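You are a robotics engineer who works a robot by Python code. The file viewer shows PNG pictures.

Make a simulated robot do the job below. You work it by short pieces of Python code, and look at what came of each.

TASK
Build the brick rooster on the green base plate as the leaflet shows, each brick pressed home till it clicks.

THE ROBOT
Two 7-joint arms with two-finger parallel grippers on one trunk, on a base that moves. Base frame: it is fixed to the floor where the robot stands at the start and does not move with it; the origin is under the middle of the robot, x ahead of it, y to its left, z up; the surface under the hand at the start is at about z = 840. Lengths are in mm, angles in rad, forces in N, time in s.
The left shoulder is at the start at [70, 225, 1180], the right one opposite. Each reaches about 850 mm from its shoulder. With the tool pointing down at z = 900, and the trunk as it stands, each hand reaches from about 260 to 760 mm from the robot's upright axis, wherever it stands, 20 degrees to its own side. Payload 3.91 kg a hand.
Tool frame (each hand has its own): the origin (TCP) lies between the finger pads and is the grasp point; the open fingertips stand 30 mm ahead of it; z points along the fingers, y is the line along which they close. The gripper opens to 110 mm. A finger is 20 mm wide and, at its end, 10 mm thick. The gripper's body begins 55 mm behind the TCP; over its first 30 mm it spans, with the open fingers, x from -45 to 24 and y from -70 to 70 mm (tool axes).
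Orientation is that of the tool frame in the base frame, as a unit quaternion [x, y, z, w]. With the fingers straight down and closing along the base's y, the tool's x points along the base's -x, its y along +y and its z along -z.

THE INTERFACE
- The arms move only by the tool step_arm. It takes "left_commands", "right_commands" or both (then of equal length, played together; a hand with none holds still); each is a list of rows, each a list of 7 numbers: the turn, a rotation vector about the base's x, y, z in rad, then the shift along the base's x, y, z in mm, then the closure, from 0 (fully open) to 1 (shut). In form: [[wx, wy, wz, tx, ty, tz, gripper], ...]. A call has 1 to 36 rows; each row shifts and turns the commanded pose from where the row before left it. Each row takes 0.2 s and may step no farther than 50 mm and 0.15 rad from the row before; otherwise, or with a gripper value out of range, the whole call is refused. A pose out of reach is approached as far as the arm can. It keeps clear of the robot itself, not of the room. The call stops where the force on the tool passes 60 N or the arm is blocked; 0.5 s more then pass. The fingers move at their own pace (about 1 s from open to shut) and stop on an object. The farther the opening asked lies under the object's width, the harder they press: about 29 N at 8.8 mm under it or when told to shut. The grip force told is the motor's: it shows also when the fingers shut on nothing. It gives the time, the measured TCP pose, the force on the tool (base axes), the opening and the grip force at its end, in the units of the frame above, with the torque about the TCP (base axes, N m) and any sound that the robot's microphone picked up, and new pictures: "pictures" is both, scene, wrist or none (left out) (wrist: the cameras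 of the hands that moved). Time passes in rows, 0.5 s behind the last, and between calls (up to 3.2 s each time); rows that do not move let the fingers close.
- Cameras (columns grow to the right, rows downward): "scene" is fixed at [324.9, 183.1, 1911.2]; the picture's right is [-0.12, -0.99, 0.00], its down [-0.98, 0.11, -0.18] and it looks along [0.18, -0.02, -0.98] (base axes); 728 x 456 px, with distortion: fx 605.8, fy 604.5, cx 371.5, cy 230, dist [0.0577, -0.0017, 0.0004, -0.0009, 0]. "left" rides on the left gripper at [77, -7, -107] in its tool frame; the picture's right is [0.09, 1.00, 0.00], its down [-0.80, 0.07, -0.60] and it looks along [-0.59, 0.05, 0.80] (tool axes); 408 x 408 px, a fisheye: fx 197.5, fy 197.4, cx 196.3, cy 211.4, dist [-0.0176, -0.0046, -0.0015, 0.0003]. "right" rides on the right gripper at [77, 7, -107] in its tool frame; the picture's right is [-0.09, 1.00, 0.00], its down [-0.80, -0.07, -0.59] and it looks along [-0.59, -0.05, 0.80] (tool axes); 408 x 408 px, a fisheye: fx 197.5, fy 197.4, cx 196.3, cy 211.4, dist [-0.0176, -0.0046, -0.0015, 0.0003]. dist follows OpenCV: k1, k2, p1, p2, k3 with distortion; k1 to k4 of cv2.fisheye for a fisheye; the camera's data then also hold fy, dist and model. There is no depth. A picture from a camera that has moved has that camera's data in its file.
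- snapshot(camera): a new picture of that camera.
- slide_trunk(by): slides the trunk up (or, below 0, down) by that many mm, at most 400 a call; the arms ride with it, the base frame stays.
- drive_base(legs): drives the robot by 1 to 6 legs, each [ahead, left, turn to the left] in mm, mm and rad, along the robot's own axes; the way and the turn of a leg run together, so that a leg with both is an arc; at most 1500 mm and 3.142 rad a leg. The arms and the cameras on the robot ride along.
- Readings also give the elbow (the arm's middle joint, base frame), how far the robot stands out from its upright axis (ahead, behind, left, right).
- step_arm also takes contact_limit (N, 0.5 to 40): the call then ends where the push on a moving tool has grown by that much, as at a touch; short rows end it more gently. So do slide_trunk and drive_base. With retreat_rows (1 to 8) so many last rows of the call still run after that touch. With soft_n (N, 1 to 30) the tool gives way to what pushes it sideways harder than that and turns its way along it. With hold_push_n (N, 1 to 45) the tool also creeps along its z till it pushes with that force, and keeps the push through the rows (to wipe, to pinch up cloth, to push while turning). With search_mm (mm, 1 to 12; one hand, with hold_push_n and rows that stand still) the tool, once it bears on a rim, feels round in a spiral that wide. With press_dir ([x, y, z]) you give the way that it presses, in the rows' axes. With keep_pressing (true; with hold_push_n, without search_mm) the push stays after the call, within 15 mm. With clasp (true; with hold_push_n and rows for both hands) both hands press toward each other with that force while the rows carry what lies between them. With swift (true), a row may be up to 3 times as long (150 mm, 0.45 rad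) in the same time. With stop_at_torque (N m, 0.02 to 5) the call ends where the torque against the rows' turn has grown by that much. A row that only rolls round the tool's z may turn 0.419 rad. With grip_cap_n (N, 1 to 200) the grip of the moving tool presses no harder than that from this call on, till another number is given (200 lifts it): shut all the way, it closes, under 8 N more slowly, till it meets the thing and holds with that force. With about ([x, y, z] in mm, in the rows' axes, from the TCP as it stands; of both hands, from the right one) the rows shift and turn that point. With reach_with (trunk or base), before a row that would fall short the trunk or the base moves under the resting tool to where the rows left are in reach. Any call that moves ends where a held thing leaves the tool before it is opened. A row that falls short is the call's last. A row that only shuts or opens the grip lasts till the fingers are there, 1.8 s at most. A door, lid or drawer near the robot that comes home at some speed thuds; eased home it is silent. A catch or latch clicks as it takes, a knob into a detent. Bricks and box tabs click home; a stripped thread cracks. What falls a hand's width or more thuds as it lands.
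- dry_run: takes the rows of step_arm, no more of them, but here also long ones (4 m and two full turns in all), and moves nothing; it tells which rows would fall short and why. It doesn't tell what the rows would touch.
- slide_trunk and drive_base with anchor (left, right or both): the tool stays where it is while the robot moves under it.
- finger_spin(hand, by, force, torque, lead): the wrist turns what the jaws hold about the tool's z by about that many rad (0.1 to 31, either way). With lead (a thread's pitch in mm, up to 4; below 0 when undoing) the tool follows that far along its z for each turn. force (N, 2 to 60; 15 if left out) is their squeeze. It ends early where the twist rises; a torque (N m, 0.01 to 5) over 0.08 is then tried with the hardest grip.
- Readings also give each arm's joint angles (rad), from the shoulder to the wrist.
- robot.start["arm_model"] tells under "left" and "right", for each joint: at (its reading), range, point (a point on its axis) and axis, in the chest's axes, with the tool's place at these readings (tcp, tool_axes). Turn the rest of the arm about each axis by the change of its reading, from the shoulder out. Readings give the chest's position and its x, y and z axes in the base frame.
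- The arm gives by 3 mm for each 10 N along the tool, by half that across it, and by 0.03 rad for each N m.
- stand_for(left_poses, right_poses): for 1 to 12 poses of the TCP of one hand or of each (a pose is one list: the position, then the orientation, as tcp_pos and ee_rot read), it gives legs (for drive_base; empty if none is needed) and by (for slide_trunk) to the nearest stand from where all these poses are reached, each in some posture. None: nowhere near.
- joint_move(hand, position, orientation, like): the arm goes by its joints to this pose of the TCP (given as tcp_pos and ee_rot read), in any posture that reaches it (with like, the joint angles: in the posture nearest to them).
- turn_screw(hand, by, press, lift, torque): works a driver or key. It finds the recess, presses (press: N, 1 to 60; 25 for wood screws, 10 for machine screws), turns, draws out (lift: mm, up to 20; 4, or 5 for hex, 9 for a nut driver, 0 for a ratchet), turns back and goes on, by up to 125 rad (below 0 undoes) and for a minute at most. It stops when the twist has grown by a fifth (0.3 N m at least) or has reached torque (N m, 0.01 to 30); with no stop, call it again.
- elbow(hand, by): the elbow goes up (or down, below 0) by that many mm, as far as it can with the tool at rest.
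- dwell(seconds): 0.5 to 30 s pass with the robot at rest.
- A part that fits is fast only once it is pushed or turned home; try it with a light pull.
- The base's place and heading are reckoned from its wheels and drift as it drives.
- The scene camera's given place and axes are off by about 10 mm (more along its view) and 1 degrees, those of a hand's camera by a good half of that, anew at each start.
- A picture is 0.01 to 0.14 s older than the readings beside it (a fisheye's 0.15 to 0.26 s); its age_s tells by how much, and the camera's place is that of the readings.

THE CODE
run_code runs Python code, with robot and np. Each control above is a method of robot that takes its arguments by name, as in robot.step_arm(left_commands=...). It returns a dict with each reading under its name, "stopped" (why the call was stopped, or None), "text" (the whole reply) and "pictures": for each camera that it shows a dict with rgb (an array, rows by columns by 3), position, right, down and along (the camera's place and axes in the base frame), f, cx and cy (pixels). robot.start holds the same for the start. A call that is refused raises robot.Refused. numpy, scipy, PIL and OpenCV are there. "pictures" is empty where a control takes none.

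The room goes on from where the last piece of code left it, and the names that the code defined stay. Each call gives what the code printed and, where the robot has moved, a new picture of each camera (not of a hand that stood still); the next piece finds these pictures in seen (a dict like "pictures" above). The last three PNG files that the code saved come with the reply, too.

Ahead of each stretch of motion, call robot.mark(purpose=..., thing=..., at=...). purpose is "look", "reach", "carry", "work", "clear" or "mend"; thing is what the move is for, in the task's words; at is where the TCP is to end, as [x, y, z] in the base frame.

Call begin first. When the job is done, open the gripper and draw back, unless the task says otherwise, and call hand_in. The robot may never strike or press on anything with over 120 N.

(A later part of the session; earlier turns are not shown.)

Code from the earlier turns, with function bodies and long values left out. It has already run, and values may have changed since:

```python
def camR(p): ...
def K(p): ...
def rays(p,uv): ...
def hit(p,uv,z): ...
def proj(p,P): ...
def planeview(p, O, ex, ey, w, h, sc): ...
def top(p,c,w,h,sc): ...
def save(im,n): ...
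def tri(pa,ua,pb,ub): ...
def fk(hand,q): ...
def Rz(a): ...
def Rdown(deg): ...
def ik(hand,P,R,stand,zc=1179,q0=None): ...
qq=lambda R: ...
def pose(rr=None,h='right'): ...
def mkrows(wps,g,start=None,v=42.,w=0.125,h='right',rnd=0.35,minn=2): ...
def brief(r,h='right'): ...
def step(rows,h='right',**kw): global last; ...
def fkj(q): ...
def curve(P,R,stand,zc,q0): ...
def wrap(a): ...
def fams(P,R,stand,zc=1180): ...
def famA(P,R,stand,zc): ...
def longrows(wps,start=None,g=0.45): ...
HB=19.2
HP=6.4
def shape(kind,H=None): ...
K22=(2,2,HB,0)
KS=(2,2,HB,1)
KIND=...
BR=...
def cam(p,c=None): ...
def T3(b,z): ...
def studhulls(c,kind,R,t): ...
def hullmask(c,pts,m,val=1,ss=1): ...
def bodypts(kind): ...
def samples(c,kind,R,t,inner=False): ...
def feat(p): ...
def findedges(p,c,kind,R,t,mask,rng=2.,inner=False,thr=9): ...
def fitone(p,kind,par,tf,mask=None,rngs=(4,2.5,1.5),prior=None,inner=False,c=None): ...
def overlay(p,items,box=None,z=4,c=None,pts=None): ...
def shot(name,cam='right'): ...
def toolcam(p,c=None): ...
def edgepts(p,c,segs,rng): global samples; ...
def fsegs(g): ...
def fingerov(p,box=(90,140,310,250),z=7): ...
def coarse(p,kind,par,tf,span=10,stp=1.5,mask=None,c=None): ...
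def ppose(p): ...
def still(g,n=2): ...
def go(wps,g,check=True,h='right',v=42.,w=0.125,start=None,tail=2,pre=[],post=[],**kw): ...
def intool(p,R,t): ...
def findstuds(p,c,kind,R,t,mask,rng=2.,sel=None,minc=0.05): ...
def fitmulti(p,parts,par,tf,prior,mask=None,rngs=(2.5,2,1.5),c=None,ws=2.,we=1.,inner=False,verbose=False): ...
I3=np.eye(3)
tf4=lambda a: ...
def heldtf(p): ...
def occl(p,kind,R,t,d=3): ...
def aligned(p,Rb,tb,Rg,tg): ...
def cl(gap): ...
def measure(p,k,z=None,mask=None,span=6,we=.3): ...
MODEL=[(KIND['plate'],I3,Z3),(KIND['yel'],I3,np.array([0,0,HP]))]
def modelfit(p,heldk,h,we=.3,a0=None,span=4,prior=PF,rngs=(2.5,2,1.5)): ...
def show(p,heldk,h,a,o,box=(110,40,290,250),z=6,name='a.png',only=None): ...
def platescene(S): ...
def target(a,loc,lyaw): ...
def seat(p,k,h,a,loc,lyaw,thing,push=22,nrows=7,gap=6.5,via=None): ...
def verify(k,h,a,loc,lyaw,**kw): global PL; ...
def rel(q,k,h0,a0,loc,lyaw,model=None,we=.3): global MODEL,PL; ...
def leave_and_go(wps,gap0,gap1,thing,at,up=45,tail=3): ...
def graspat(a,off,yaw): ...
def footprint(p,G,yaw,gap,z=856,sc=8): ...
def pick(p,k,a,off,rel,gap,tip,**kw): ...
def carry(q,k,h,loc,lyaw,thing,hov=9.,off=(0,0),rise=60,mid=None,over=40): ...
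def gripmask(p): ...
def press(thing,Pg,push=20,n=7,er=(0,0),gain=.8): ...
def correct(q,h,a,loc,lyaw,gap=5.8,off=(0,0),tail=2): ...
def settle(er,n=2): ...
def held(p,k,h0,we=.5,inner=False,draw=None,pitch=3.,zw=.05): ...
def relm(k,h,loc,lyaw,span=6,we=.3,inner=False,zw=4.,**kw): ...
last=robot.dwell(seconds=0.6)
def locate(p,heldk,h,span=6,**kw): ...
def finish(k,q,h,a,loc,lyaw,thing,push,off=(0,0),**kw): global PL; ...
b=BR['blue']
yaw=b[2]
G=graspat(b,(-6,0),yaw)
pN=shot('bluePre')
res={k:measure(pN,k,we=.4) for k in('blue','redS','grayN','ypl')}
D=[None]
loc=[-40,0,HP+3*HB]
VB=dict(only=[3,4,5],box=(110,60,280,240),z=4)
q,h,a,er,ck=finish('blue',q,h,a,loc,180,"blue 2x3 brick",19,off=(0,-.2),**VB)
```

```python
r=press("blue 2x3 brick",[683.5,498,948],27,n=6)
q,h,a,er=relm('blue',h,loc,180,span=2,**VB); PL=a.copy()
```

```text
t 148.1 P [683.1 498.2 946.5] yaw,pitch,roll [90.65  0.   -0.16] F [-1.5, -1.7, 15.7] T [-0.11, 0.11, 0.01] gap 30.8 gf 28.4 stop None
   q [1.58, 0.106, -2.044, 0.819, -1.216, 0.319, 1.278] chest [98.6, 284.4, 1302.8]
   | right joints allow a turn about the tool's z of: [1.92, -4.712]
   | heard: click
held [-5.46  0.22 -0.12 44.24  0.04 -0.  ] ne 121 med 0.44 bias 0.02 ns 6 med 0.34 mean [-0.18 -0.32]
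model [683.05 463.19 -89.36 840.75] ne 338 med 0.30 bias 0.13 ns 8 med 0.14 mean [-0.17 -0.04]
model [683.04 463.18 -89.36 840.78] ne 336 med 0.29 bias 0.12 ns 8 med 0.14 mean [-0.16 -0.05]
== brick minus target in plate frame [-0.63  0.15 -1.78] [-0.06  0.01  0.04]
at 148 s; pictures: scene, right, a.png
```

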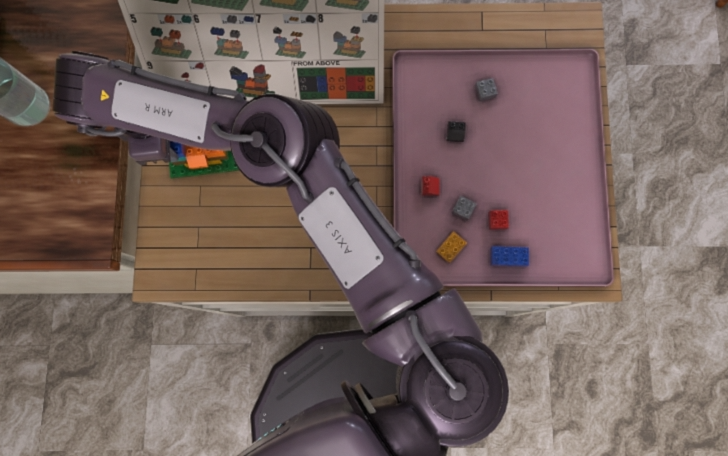

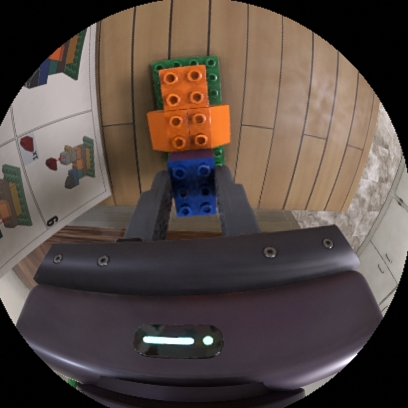

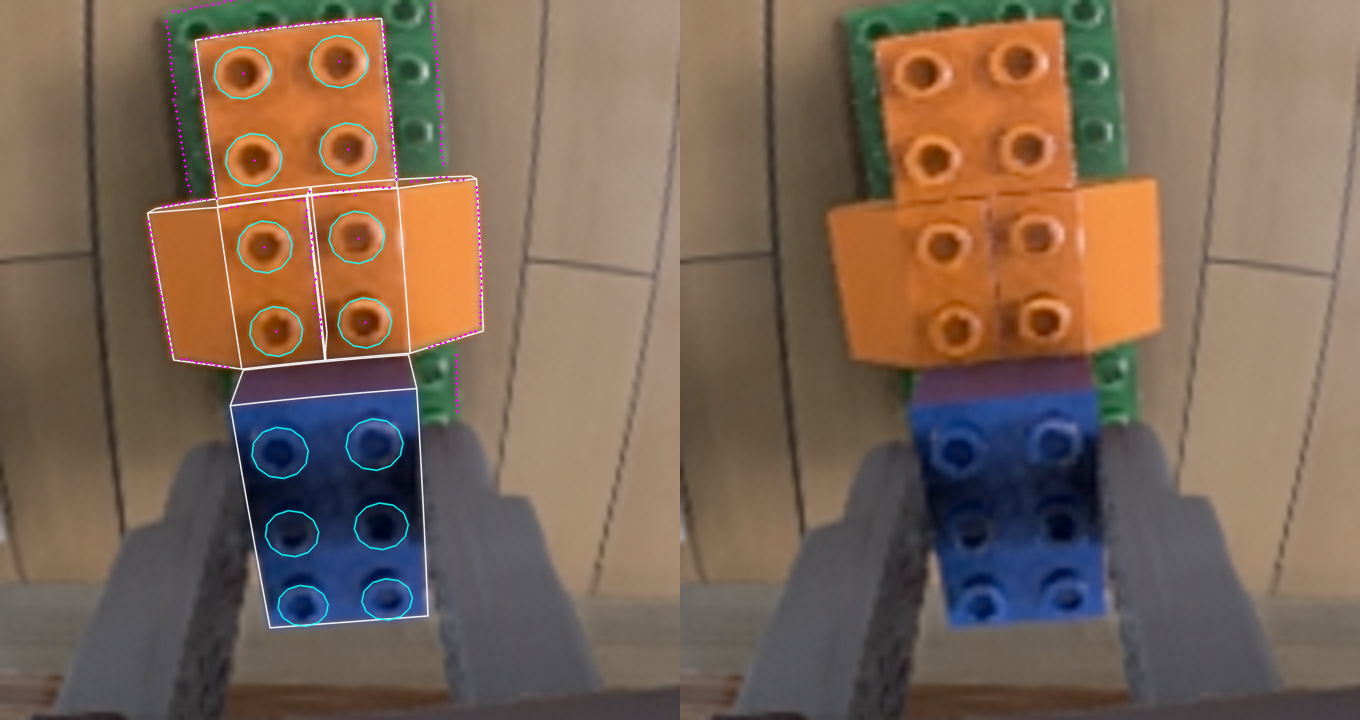

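```python
PL=np.array([683.1,463.2,-89.3,839.9]); MODEL.append((KIND['blue'],I3,np.array([-40,0,HP+3*HB])))
BIAS=np.array([-.45,.12,-1.1])
b=BR['grayN']; yaw=b[2]+90; G=graspat(b,(0,0),yaw)
leave_and_go([(G+[0,0,960],Rdown(yaw)),(G+[0,0,915],Rdown(yaw))],46,46,("blue 2x3 brick","grey 2x2 brick"),G+[0,0,880],up=35)
pO=shot('grayNPre')
a=measure(pO,'grayN',we=.4); assert np.hypot(*(a[:2]-b[:2]))<4 and abs(a[3]-845)<2.5
q,h=pick(pO,'grayN',a,(0,0),90,46,5)
assert 28<last['right_finger_gap']<33 and abs(last['right_ft_force'][2])<4
print('floor says',ppose(q)[0][2]-measure(q,'ypl',we=.4)[3],ppose(q)[0][2]-measure(q,'red22',we=.4)[3])
D=[None]; h=held(q,'grayN',h,we=.3,draw=D); save(D[1],'b.png')
loc=np.array([32,0,HP+3*HB])+BIAS
carry(q,'grayN',h,loc,90,"grey 2x2 brick",hov=9.5,rise=65,over=32)
VB=dict(only=[0,5,7],box=(110,95,280,245),z=4)
q,h,a,er=relm('grayN',h,loc,90,zw=.5,**VB)
```

```text
t 153.8 P [534.7   7.3 915.4] yaw,pitch,roll [55.03 -0.06  0.36] F [-1.0, 0.0, 0.8] T [-0.01, 0.02, -0.01] gap 45.3 gf 0.0 stop None
   q [1.518, 1.892, -2.032, 2.082, -1.108, -0.223, 1.265] chest [99.8, 282.5, 1310.6]
   | right joints allow a turn about the tool's z of: [1.745, -4.189]
grayN [534.03   6.92 -35.15] -> [534.8    7.15 -35.07 847.1 ] ne 62 med 0.13 bias -0.00 ns 4 med 0.06 mean [-0.04  0.  ]
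t 155.8 P [532.5   5.2 881.2] yaw,pitch,roll [54.92 -0.1  -0.05] F [1.0, 0.2, -0.6] T [0.0, -0.02, 0.01] gap 30.5 gf 29.3 stop None
   q [1.47, 1.834, -2.117, 2.025, -0.962, -0.241, 1.239] chest [99.6, 282.4, 1310.6]
   | right joints allow a turn about the tool's z of: [1.745, -4.189]
held [ -1.05  -0.   -90.46  34.74  -0.03   0.  ] ne 80 med 0.24 bias -0.08 ns 4 med 0.27 mean [-0.25 -0.09]
ypl [467.39  37.64 -47.57] -> [467.19  37.62 -47.13 843.1 ] ne 112 med 0.25 bias -0.07 ns 6 med 0.14 mean [0.   0.16]
red22 [505.9  -48.52  -5.79] -> [506.2  -51.89  -5.93 843.77] ne 137 med 0.16 bias -0.05 ns 4 med 0.24 mean [-0.07  0.11]
floor says 37.065110462657 36.38806041652879
held [ -0.72   0.08 -90.34  34.09  -0.02   0.01] ne 77 med 0.31 bias -0.16 ns 4 med 0.20 mean [-0.2  -0.01]
t 160.3 P [684.7 431.2 946.5] yaw,pitch,roll [90.49  0.32  0.16] F [-0.3, -0.2, 0.1] T [-0.04, 0.02, -0.02] gap 30.5 gf 29.3 stop None
   q [1.588, 0.379, -1.969, 1.14, -1.218, 0.173, 1.302] chest [100.6, 284.4, 1309.6]
   | right joints allow a turn about the tool's z of: [1.92, -4.538]
held [ -1.25   0.26 -90.22  35.04   0.    -0.  ] ne 96 med 0.26 bias 0.01 ns 4 med 0.18 mean [-0.09  0.08]
model [686.3  461.81 -89.31 840.18] ne 194 med 0.26 bias -0.24 ns 5 med 0.19 mean [-0.01  0.15]
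model [686.3  461.8  -89.31 840.2 ] ne 193 med 0.26 bias -0.24 ns 5 med 0.19 mean [-0.01  0.15]
== brick minus target in plate frame [-1.84 -1.88  8.5 ] [-0.45  0.05 -0.26]
at 160 s; pictures: scene, right, b.png, a.png
```

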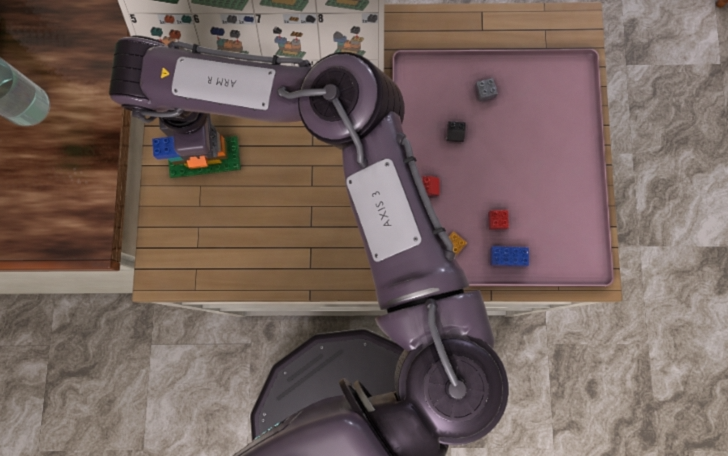

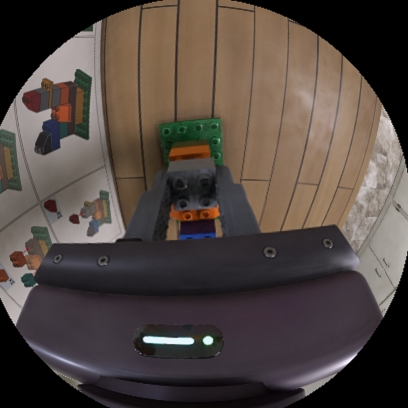

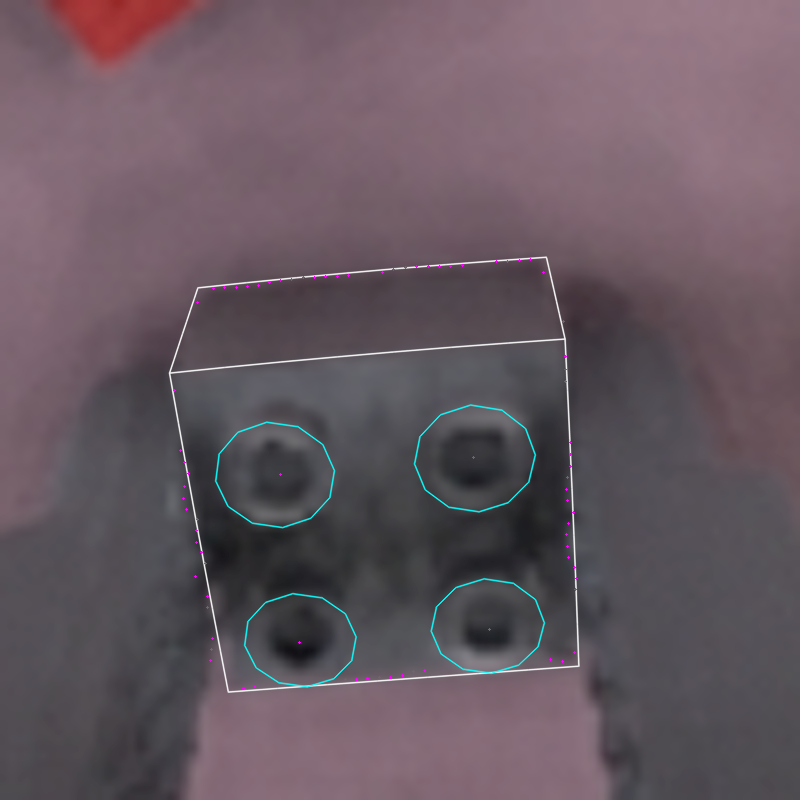

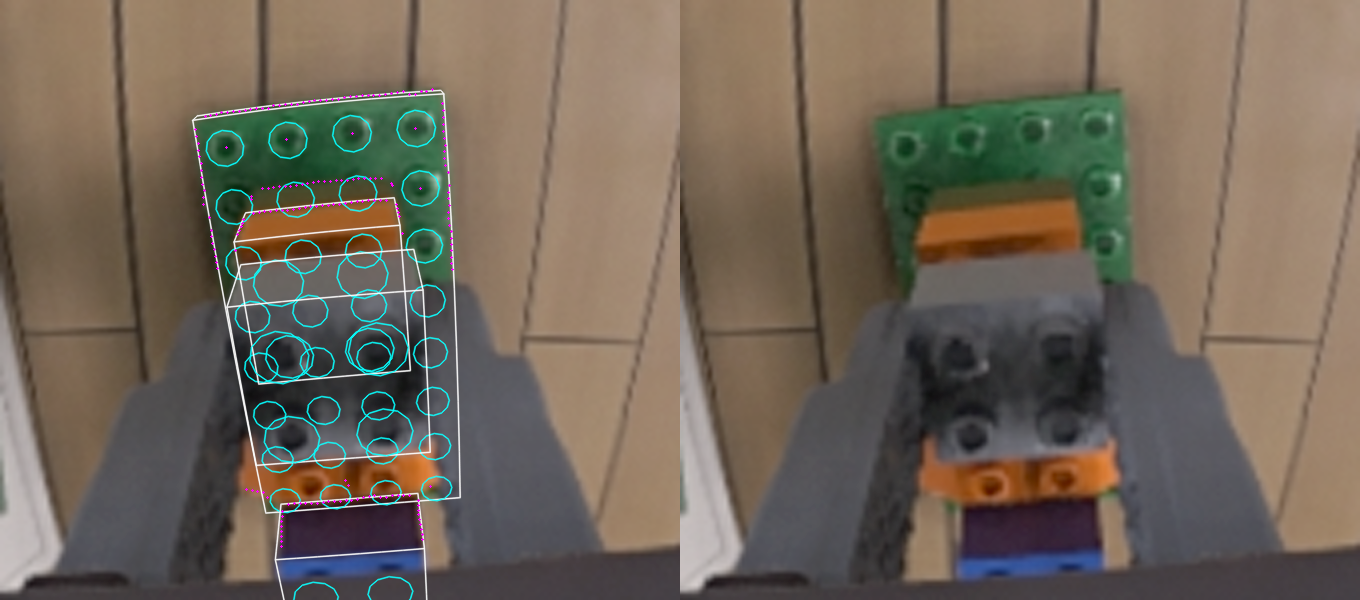

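```python
h[3]=35.2
q,h,a,er=relm('grayN',h,loc,90,**VB)
q,h,a,er,ck=finish('grayN',q,h,a,loc,90,"grey 2x2 brick",24,off=(0,-.2),**VB); print(ck)
```

```text
held [ -1.32   0.27 -90.21  35.19   0.    -0.  ] ne 97 med 0.24 bias 0.05 ns 4 med 0.14 mean [-0.08  0.07]
model [686.31 461.82 -89.31 840.15] ne 195 med 0.27 bias -0.23 ns 5 med 0.19 mean [-0.01  0.15]
model [686.3  461.81 -89.31 840.17] ne 194 med 0.26 bias -0.23 ns 5 med 0.19 mean [-0.01  0.15]
== brick minus target in plate frame [-1.89 -1.89  8.39] [-0.44  0.05 -0.26]
shift [ 1.72 -1.87 -2.19] turn [0.   0.   0.44]
t 161.2 P [686.  430.2 945. ] yaw,pitch,roll [90.97  0.32  0.16] F [0.0, 0.5, -0.9] T [-0.03, -0.01, -0.01] gap 30.5 gf 29.4 stop None
   q [1.587, 0.377, -1.974, 1.133, -1.216, 0.176, 1.288] chest [100.7, 284.3, 1309.6]
   | right joints allow a turn about the tool's z of: [1.92, -4.538]
held [ -1.42   0.27 -90.11  35.2    0.    -0.  ] ne 99 med 0.20 bias -0.07 ns 4 med 0.13 mean [-0.06  0.06]
model [684.95 461.96 -89.49 839.61] ne 187 med 0.27 bias -0.22 ns 5 med 0.09 mean [-0.04  0.16]
model [684.97 461.97 -89.53 839.64] ne 185 med 0.26 bias -0.19 ns 4 med 0.09 mean [-0.04  0.18]
== brick minus target in plate frame [0.94 0.26 6.94] [ 0.39  0.16 -0.29]
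t 162.1 P [685.3 430.5 942.4] yaw,pitch,roll [90.97  0.32  0.16] F [1.3, 0.1, 1.5] T [0.08, 0.0, -0.01] gap 30.5 gf 29.0 stop None
   q [1.581, 0.372, -1.974, 1.126, -1.213, 0.175, 1.288] chest [100.4, 284.2, 1309.7]
   | right joints allow a turn about the tool's z of: [1.92, -4.538]
held [ -1.42   0.28 -89.96  35.21   0.    -0.  ] ne 93 med 0.23 bias -0.08 ns 4 med 0.11 mean [-0.05  0.06]
model [685.17 462.32 -89.35 839.17] ne 188 med 0.26 bias -0.21 ns 5 med 0.08 mean [-0.06  0.11]
model [685.23 462.37 -89.39 839.01] ne 189 med 0.25 bias -0.20 ns 4 med 0.07 mean [-0.04  0.15]
== brick minus target in plate frame [ 0.16 -0.03  5.2 ] [ 0.46  0.06 -0.35]
t 163.6 P [686.1 430.3 939.3] yaw,pitch,roll [90.97 -0.08 -0.08] F [-1.7, -4.3, 25.2] T [0.0, 0.17, 0.02] gap 30.5 gf 28.8 stop None
   q [1.567, 0.361, -1.974, 1.098, -1.204, 0.178, 1.272] chest [98.0, 284.3, 1309.6]
   | right joints allow a turn about the tool's z of: [1.92, -4.538]
   | heard: click
held [ -1.41   0.24 -89.86  35.23  -0.    -0.  ] ne 92 med 0.20 bias -0.14 ns 4 med 0.09 mean [-0.08  0.08]
model [684.97 460.84 -89.47 839.16] ne 188 med 0.24 bias -0.15 ns 5 med 0.05 mean [-0.04  0.08]
model [685.13 460.9  -89.6  839.02] ne 188 med 0.20 bias -0.11 ns 4 med 0.05 mean [-0.02  0.07]
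== brick minus target in plate frame [-0.14 -0.28  1.07] [ 0.75  0.08 -0.13]
True
at 164 s; pictures: scene, right, a.png
```

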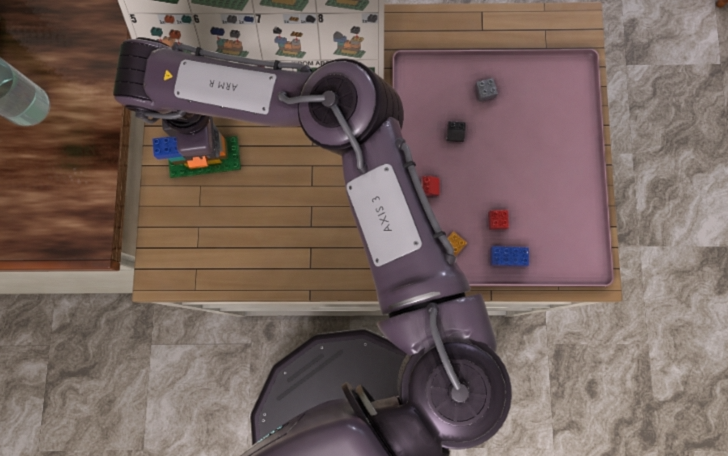

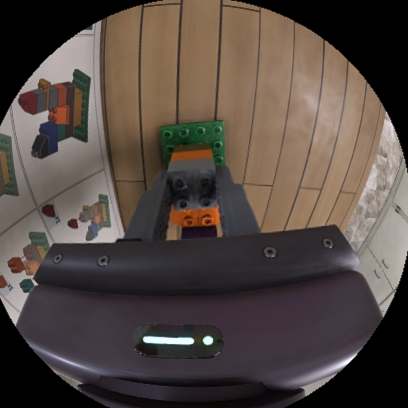

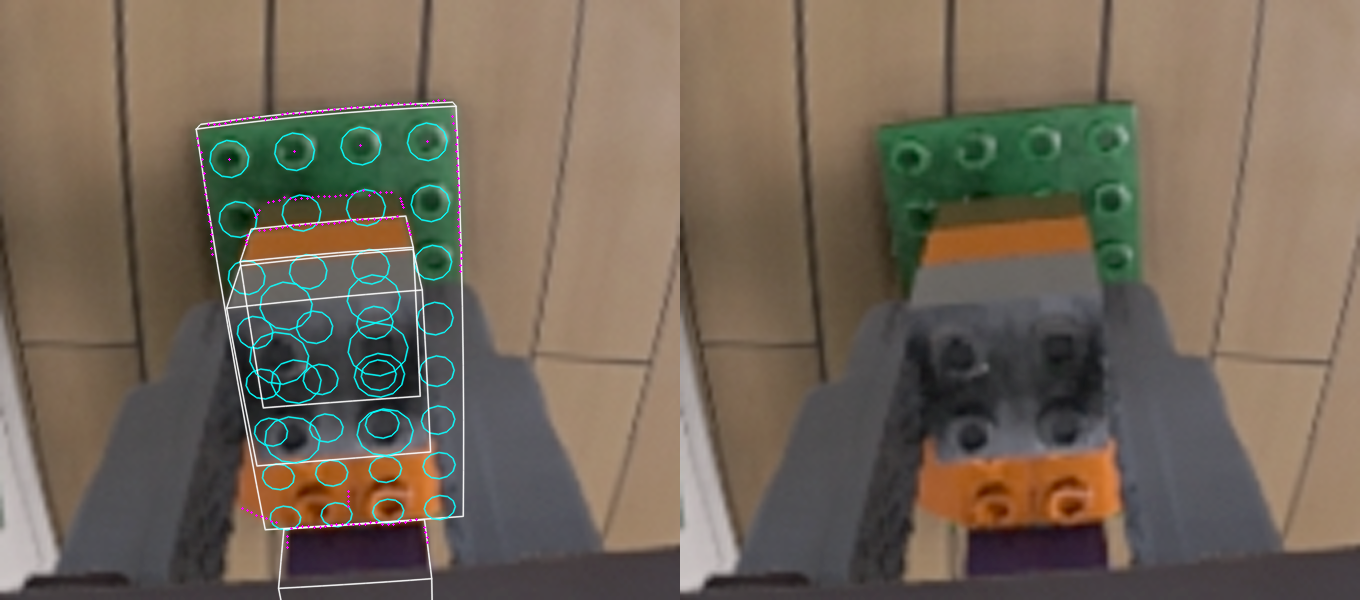

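```python
PL=np.array([685.1,461.8,-89.4,839.9]); MODEL.append((K22,I3,np.array([32,0,HP+3*HB])))
BIAS=np.array([-.5,.0,-.8])
b=BR['black']; yaw=b[2]-180; G=graspat(b,(-1,0),yaw)
leave_and_go([(G+[0,0,960],Rdown(yaw)),(G+[0,0,915],Rdown(yaw))],46,48,("grey 2x2 brick","black slope brick"),G+[0,0,879],up=45)
pP=shot('blackPre')
res={k:measure(pP,k,we=.4) for k in('black','redS','grayF')}
save(overlay(pP,[(KIND[k],*tf4(a)) for k,a in res.items() if a is not None],(60,10,360,250),5),'a.png')
```

```text
t 169.7 P [678.3   3.4 914.7] yaw,pitch,roll [-9.75  0.37  0.31] F [-0.7, -0.1, 0.1] T [0.01, -0.01, -0.02] gap 47.9 gf 0.0 stop None
   q [1.506, 1.52, -1.943, 1.566, -1.133, 0.003, 2.309] chest [101.1, 281.6, 1310.7]
   | right joints allow a turn about the tool's z of: [0.698, -5.236]
black [678.68   5.02 169.76] -> [675.69   1.95 169.81 846.72] ne 79 med 0.22 bias -0.08 ns 2 med 0.20 mean [-0.13 -0.2 ]
redS [580.23  66.97 -98.23] -> [578.79  61.66 -97.42 845.58] ne 102 med 0.12 bias -0.04 ns 2 med 0.07 mean [-0.06 -0.17]
grayF [751.   -64.94   6.58] -> None None
at 170 s; pictures: scene, right, a.png
```

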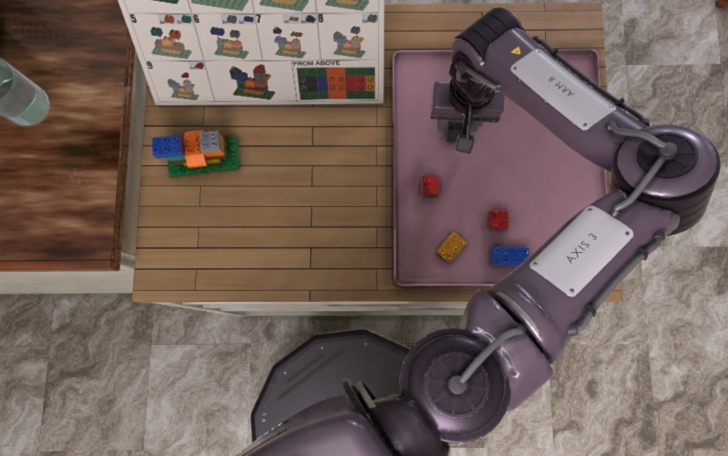

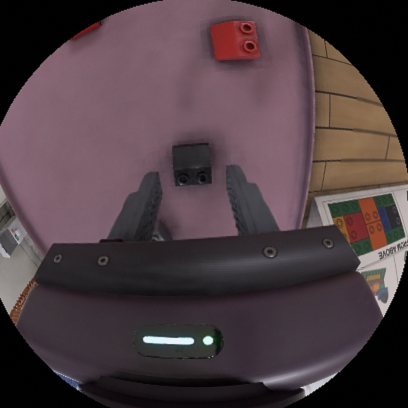

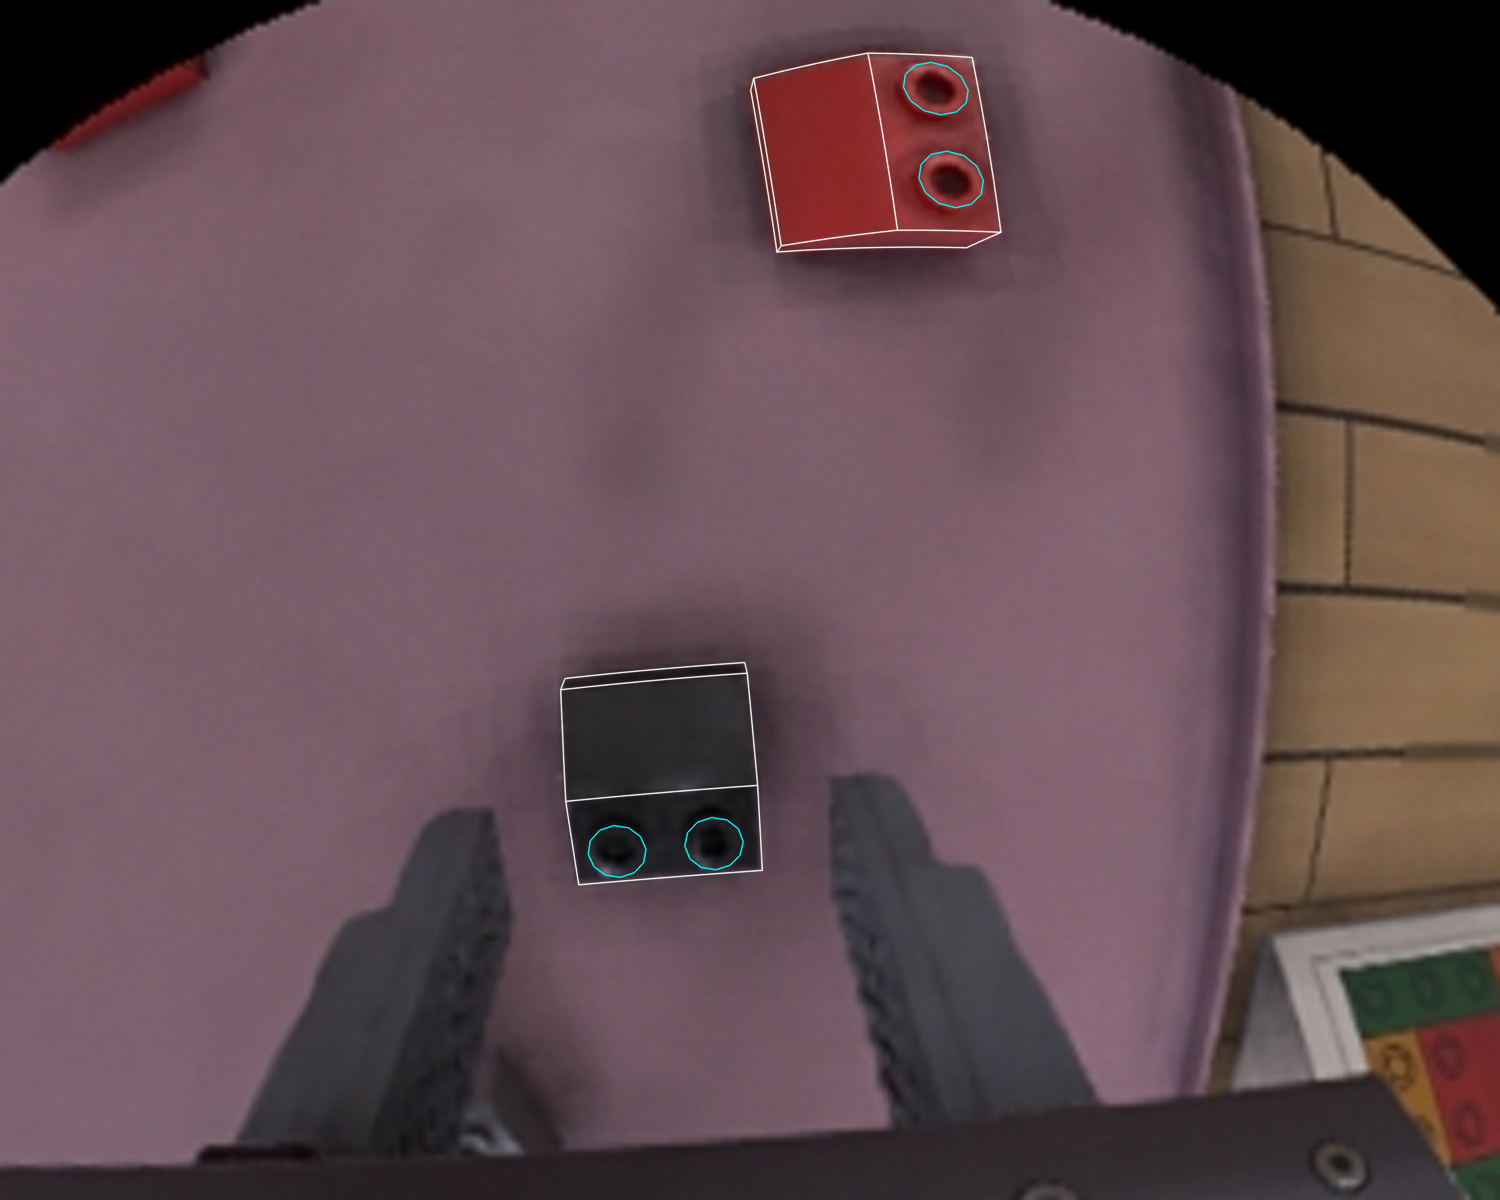

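```python
BR['redS']=[580,62.5,-97.3]
a=res['black']; a[3]=845.3; a[0]+=.5
q,h=pick(pP,'black',a,(-1,0),-180,48,4)
assert 28<last['right_finger_gap']<33 and abs(last['right_ft_force'][2])<4
print('floor says',ppose(q)[0][2]-measure(q,'redS',we=.4)[3],ppose(q)[0][2]-845)
D=[None]; h=held(q,'black',h,we=.4,draw=D); hg=h.copy()
loc=np.array([-48,0,HP+4*HB])+BIAS
carry(q,'black',h,loc,0,"black slope brick",hov=9.5,rise=75,over=34)
VB=dict(only=[7,8],box=(110,40,280,230),z=4)
q,h,a,er=relm('black',h,loc,0,zw=1.,**VB)
held(q,'black',h,we=.4,draw=D); save(np.concatenate(D[1:],1),'b.png')
```

```text
t 172.0 P [678.    2.6 877.9] yaw,pitch,roll [-10.33   0.1   -0.12] F [-0.4, 0.1, -0.1] T [0.0, 0.0, 0.01] gap 30.7 gf 29.0 stop None
   q [1.421, 1.457, -1.977, 1.51, -1.016, 0.012, 2.334] chest [101.0, 281.6, 1310.7]
   | right joints allow a turn about the tool's z of: [0.524, -5.411]
held [  1.02   0.19 180.18  33.99  -0.04   0.  ] ne 76 med 0.20 bias -0.06 ns 2 med 0.31 mean [-0.1  -0.71]
redS [580.   62.5 -97.3] -> [581.1   61.38 -97.43 844.15] ne 86 med 0.16 bias -0.01 ns 1 med 0.12 mean [-0.18 -0.07]
floor says 34.42861535394081 33.58064858437888
held [  1.24   0.18 180.57  33.22  -0.05   0.  ] ne 79 med 0.32 bias -0.10 ns 2 med 0.19 mean [-0.09 -0.35]
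t 177.4 P [686.6 510.7 965.1] yaw,pitch,roll [89.84 -0.41 -0.08] F [0.0, 0.0, 0.4] T [0.01, 0.04, 0.0] gap 30.7 gf 29.3 stop None
   q [1.628, 0.063, -2.119, 0.808, -1.187, 0.407, 1.335] chest [100.5, 285.5, 1307.1]
   | right joints allow a turn about the tool's z of: [1.92, -4.712]
held [  1.27   0.06 180.07  33.47  -0.01   0.  ] ne 79 med 0.29 bias -0.19 ns 1 med 0.28 mean [-0.44 -0.11]
model [684.39 463.06 -89.74 839.85] ne 315 med 0.31 bias 0.13 ns 8 med 0.12 mean [-0.14 -0.04]
model [684.4  463.05 -89.74 839.8 ] ne 317 med 0.32 bias 0.15 ns 10 med 0.12 mean [-0.11 -0.03]
== brick minus target in plate frame [1.66 0.26 9.9 ] [-0.31  0.26  0.1 ]
held [  0.96   0.03 180.01  34.07  -0.02   0.  ] ne 80 med 0.22 bias -0.08 ns 1 med 0.34 mean [-0.5  -0.18]
at 177 s; pictures: scene, right, a.png, b.png
```

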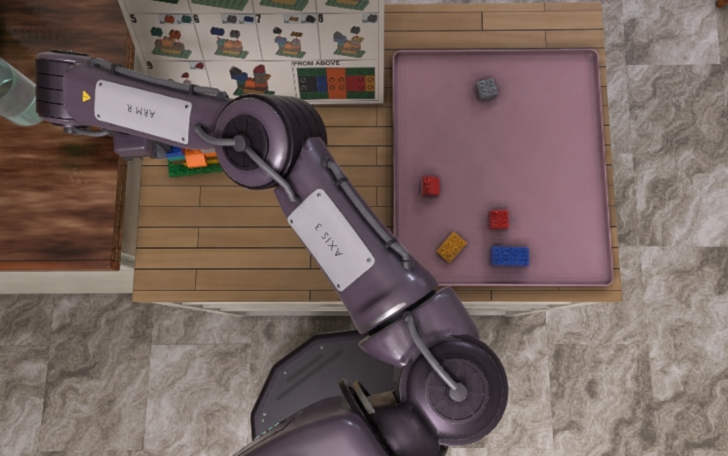

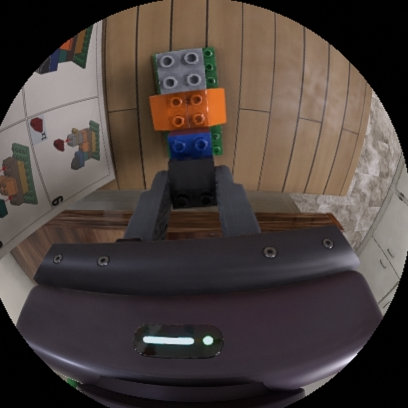

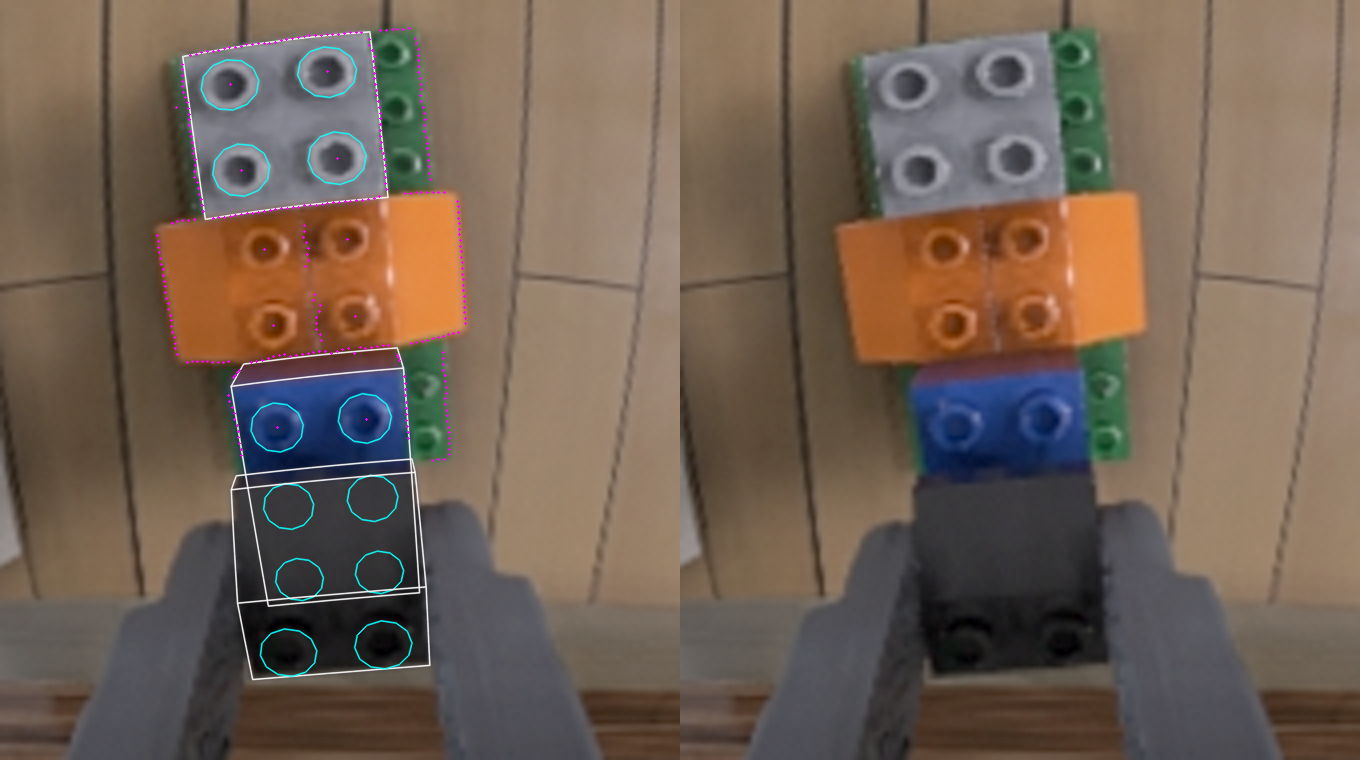

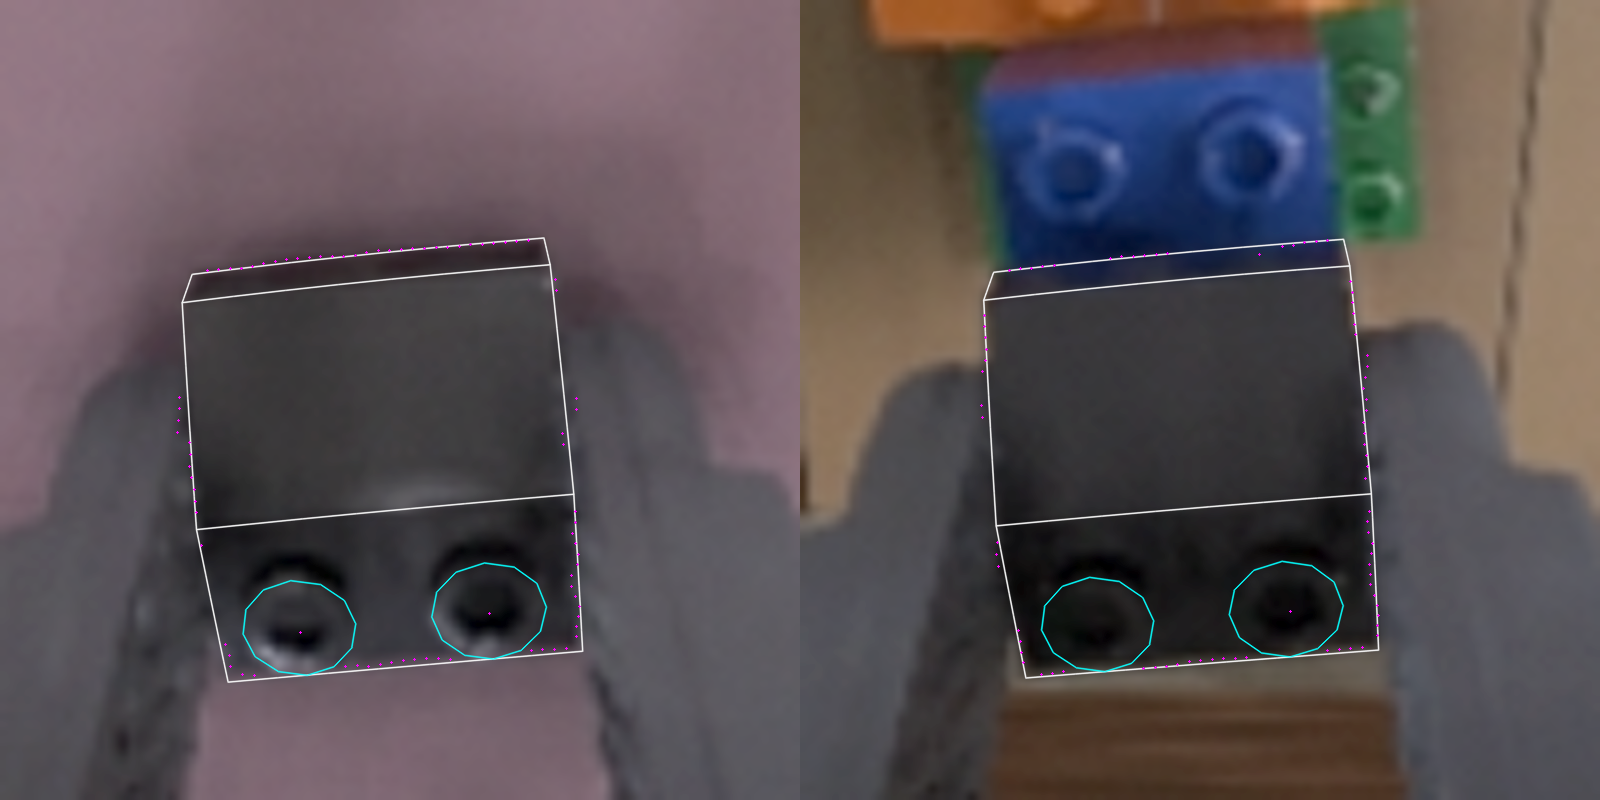

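```python
h[3]=33.9
q,h,a,er=relm('black',h,loc,0,**VB)
q,h,a,er,ck=finish('black',q,h,a,loc,0,"black slope brick",20,off=(0,-.2),**VB); print(ck)
```

```text
held [  1.02  -0.01 179.99  33.9   -0.02   0.  ] ne 87 med 0.26 bias -0.07 ns 1 med 0.34 mean [-0.5  -0.18]
model [684.39 463.06 -89.73 839.83] ne 317 med 0.30 bias 0.14 ns 8 med 0.12 mean [-0.14 -0.04]
model [684.39 463.05 -89.74 839.79] ne 318 med 0.31 bias 0.14 ns 10 med 0.11 mean [-0.11 -0.03]
== brick minus target in plate frame [1.42 0.34 9.49] [-0.39  0.26  0.1 ]
shift [-0.56  1.41 -3.29] turn [0.   0.   0.39]
t 178.2 P [685.7 512.5 961.5] yaw,pitch,roll [90.32 -0.24 -0.08] F [-0.6, 0.8, -0.7] T [0.0, -0.03, -0.02] gap 30.7 gf 29.1 stop None
   q [1.62, 0.054, -2.124, 0.798, -1.183, 0.408, 1.328] chest [100.4, 285.8, 1307.1]
   | right joints allow a turn about the tool's z of: [1.92, -4.712]
held [  0.97   0.01 180.24  33.9   -0.02   0.  ] ne 85 med 0.26 bias -0.10 ns 1 med 0.34 mean [-0.29 -0.38]
model [685.83 464.64 -89.64 838.83] ne 324 med 0.30 bias 0.09 ns 10 med 0.09 mean [-0.13 -0.02]
model [685.83 464.64 -89.64 838.81] ne 324 med 0.30 bias 0.09 ns 10 med 0.08 mean [-0.13 -0.02]
== brick minus target in plate frame [ 1.52 -0.16  6.14] [0.22 0.16 0.02]
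t 179.1 P [684.7 515.2 959.9] yaw,pitch,roll [90.32 -0.24 -0.08] F [0.9, 0.0, 0.4] T [-0.01, -0.01, -0.02] gap 30.7 gf 29.8 stop None
   q [1.613, 0.045, -2.128, 0.78, -1.18, 0.414, 1.325] chest [100.3, 285.8, 1307.1]
   | right joints allow a turn about the tool's z of: [2.094, -4.712]
held [  0.95   0.05 180.11  33.89  -0.02   0.  ] ne 91 med 0.25 bias -0.06 ns 1 med 0.22 mean [-0.23 -0.22]
model [685.19 464.94 -89.54 839.04] ne 325 med 0.30 bias 0.10 ns 9 med 0.14 mean [-0.18 -0.04]
model [685.19 464.93 -89.52 838.96] ne 327 med 0.31 bias 0.10 ns 10 med 0.12 mean [-0.16 -0.03]
== brick minus target in plate frame [-0.21  0.25  3.89] [-0.01  0.08  0.07]
t 180.6 P [685.3 514.2 956. ] yaw,pitch,roll [90.16 -0.16 -0.16] F [-1.2, -0.1, 21.2] T [-0.17, 0.12, -0.01] gap 30.7 gf 28.8 stop None
   q [1.597, 0.026, -2.138, 0.74, -1.176, 0.426, 1.311] chest [97.5, 285.6, 1308.3]
   | right joints allow a turn about the tool's z of: [2.094, -4.712]
   | heard: click
held [  0.92   0.03 180.13  33.9   -0.02   0.  ] ne 94 med 0.20 bias -0.11 ns 1 med 0.28 mean [-0.21 -0.36]
model [685.31 464.89 -89.71 839.53] ne 336 med 0.34 bias 0.15 ns 9 med 0.15 mean [-0.18 -0.02]
model [685.3  464.89 -89.7  839.54] ne 338 med 0.33 bias 0.15 ns 10 med 0.13 mean [-0.16 -0.02]
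== brick minus target in plate frame [-0.41  0.38 -0.  ] [0.07 0.14 0.16]
True
at 181 s; pictures: scene, right, a.png
```

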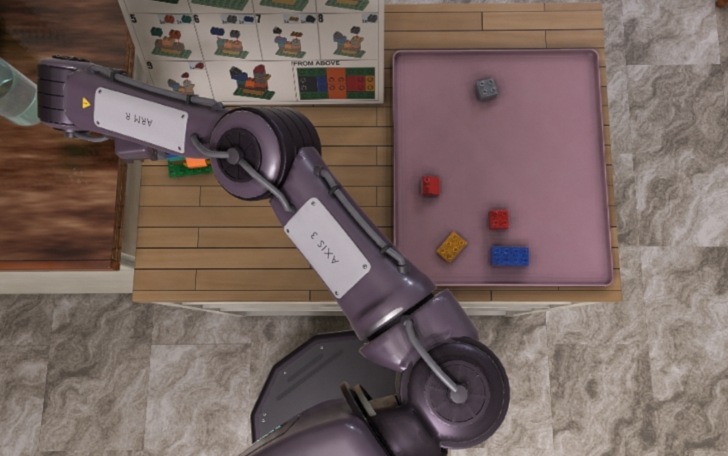

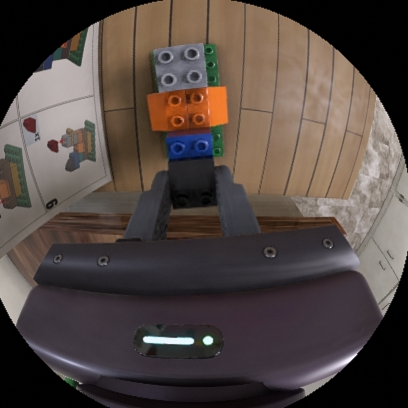

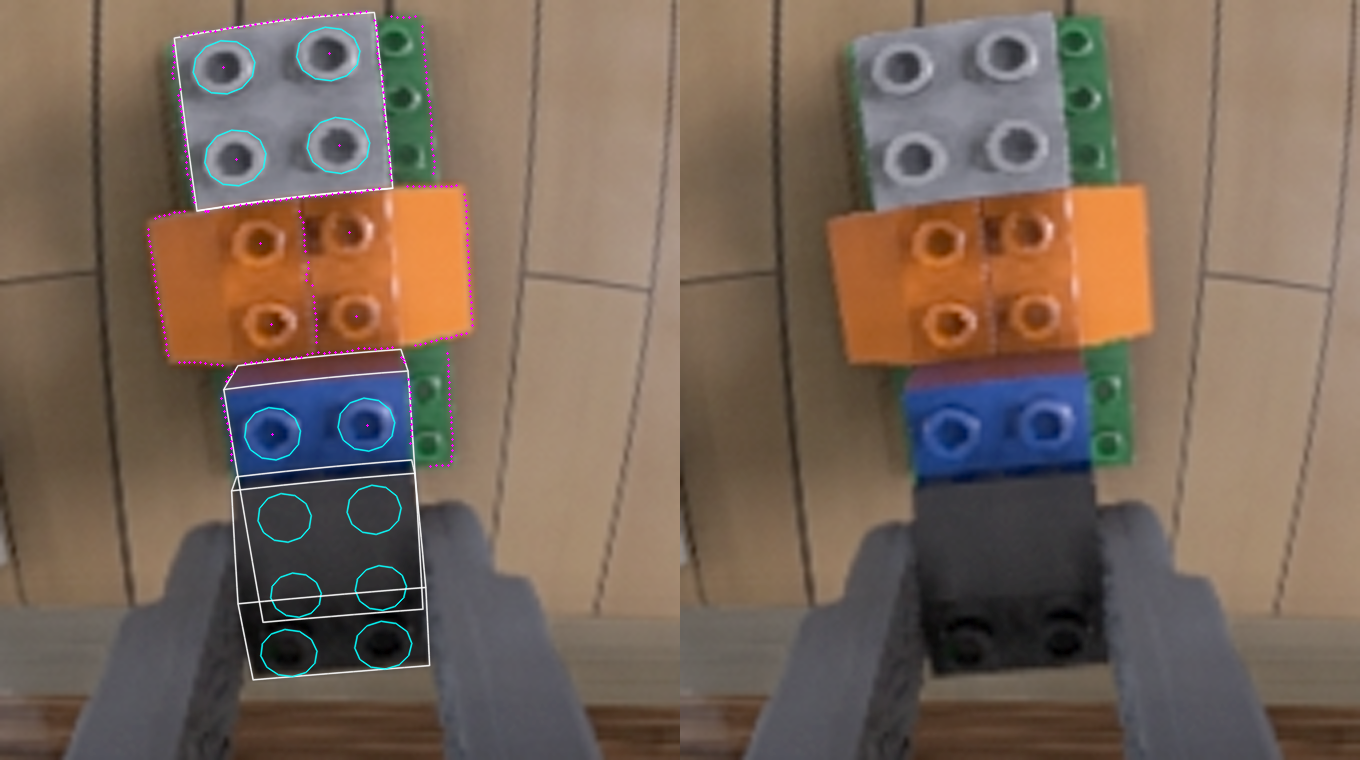

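```python
PL=np.array([685.3,464.5,-89.65,839.7]); MODEL.append((KS,I3,np.array([-48,0,HP+4*HB])))
b=BR['ypl']; yaw=b[2]+180; G=graspat(b,(-6,0),yaw)
leave_and_go([([590,260,985],Rdown(110)),(G+[0,0,945],Rdown(yaw)),(G+[0,0,900],Rdown(yaw))],46,46,("black slope brick","yellow 2x3 plate"),G+[0,0,877],up=42)
pQ=shot('yplPre')
res={k:measure(pQ,k,we=.4) for k in('ypl','red22','blue24','redS')}
save(overlay(pQ,[(KIND[k],*tf4(a)) for k,a in res.items() if a is not None],(60,10,360,250),5),'a.png')
```

```text
t 188.0 P [463.8  37.9 901.9] yaw,pitch,roll [132.61  -0.16   0.2 ] F [0.5, -0.5, 2.2] T [-0.02, 0.06, -0.03] gap 45.8 gf 0.1 stop None
   q [1.393, 1.943, -2.07, 2.299, -1.004, -0.368, 0.009] chest [99.2, 283.2, 1306.6]
   | right joints allow a turn about the tool's z of: [2.967, -2.967]
ypl [467.39  37.64 -47.57] -> [467.7   36.04 -47.8  846.03] ne 113 med 0.15 bias -0.02 ns 6 med 0.13 mean [0.07 0.07]
red22 [505.9  -48.52  -5.79] -> [505.64 -52.92  -6.01 844.78] ne 99 med 0.20 bias -0.13 ns 4 med 0.11 mean [0.06 0.04]
blue24 [438.57 -58.15  81.57] -> [438.49 -61.59  81.6  846.16] ne 110 med 0.15 bias -0.12 ns 8 med 0.08 mean [-0.02 -0.02]
redS [580.   62.5 -97.3] -> [582.58  59.96 -96.97 844.53] ne 78 med 0.10 bias -0.05 ns 2 med 0.12 mean [ 0.   -0.03]
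at 188 s; pictures: scene, right, a.png
```

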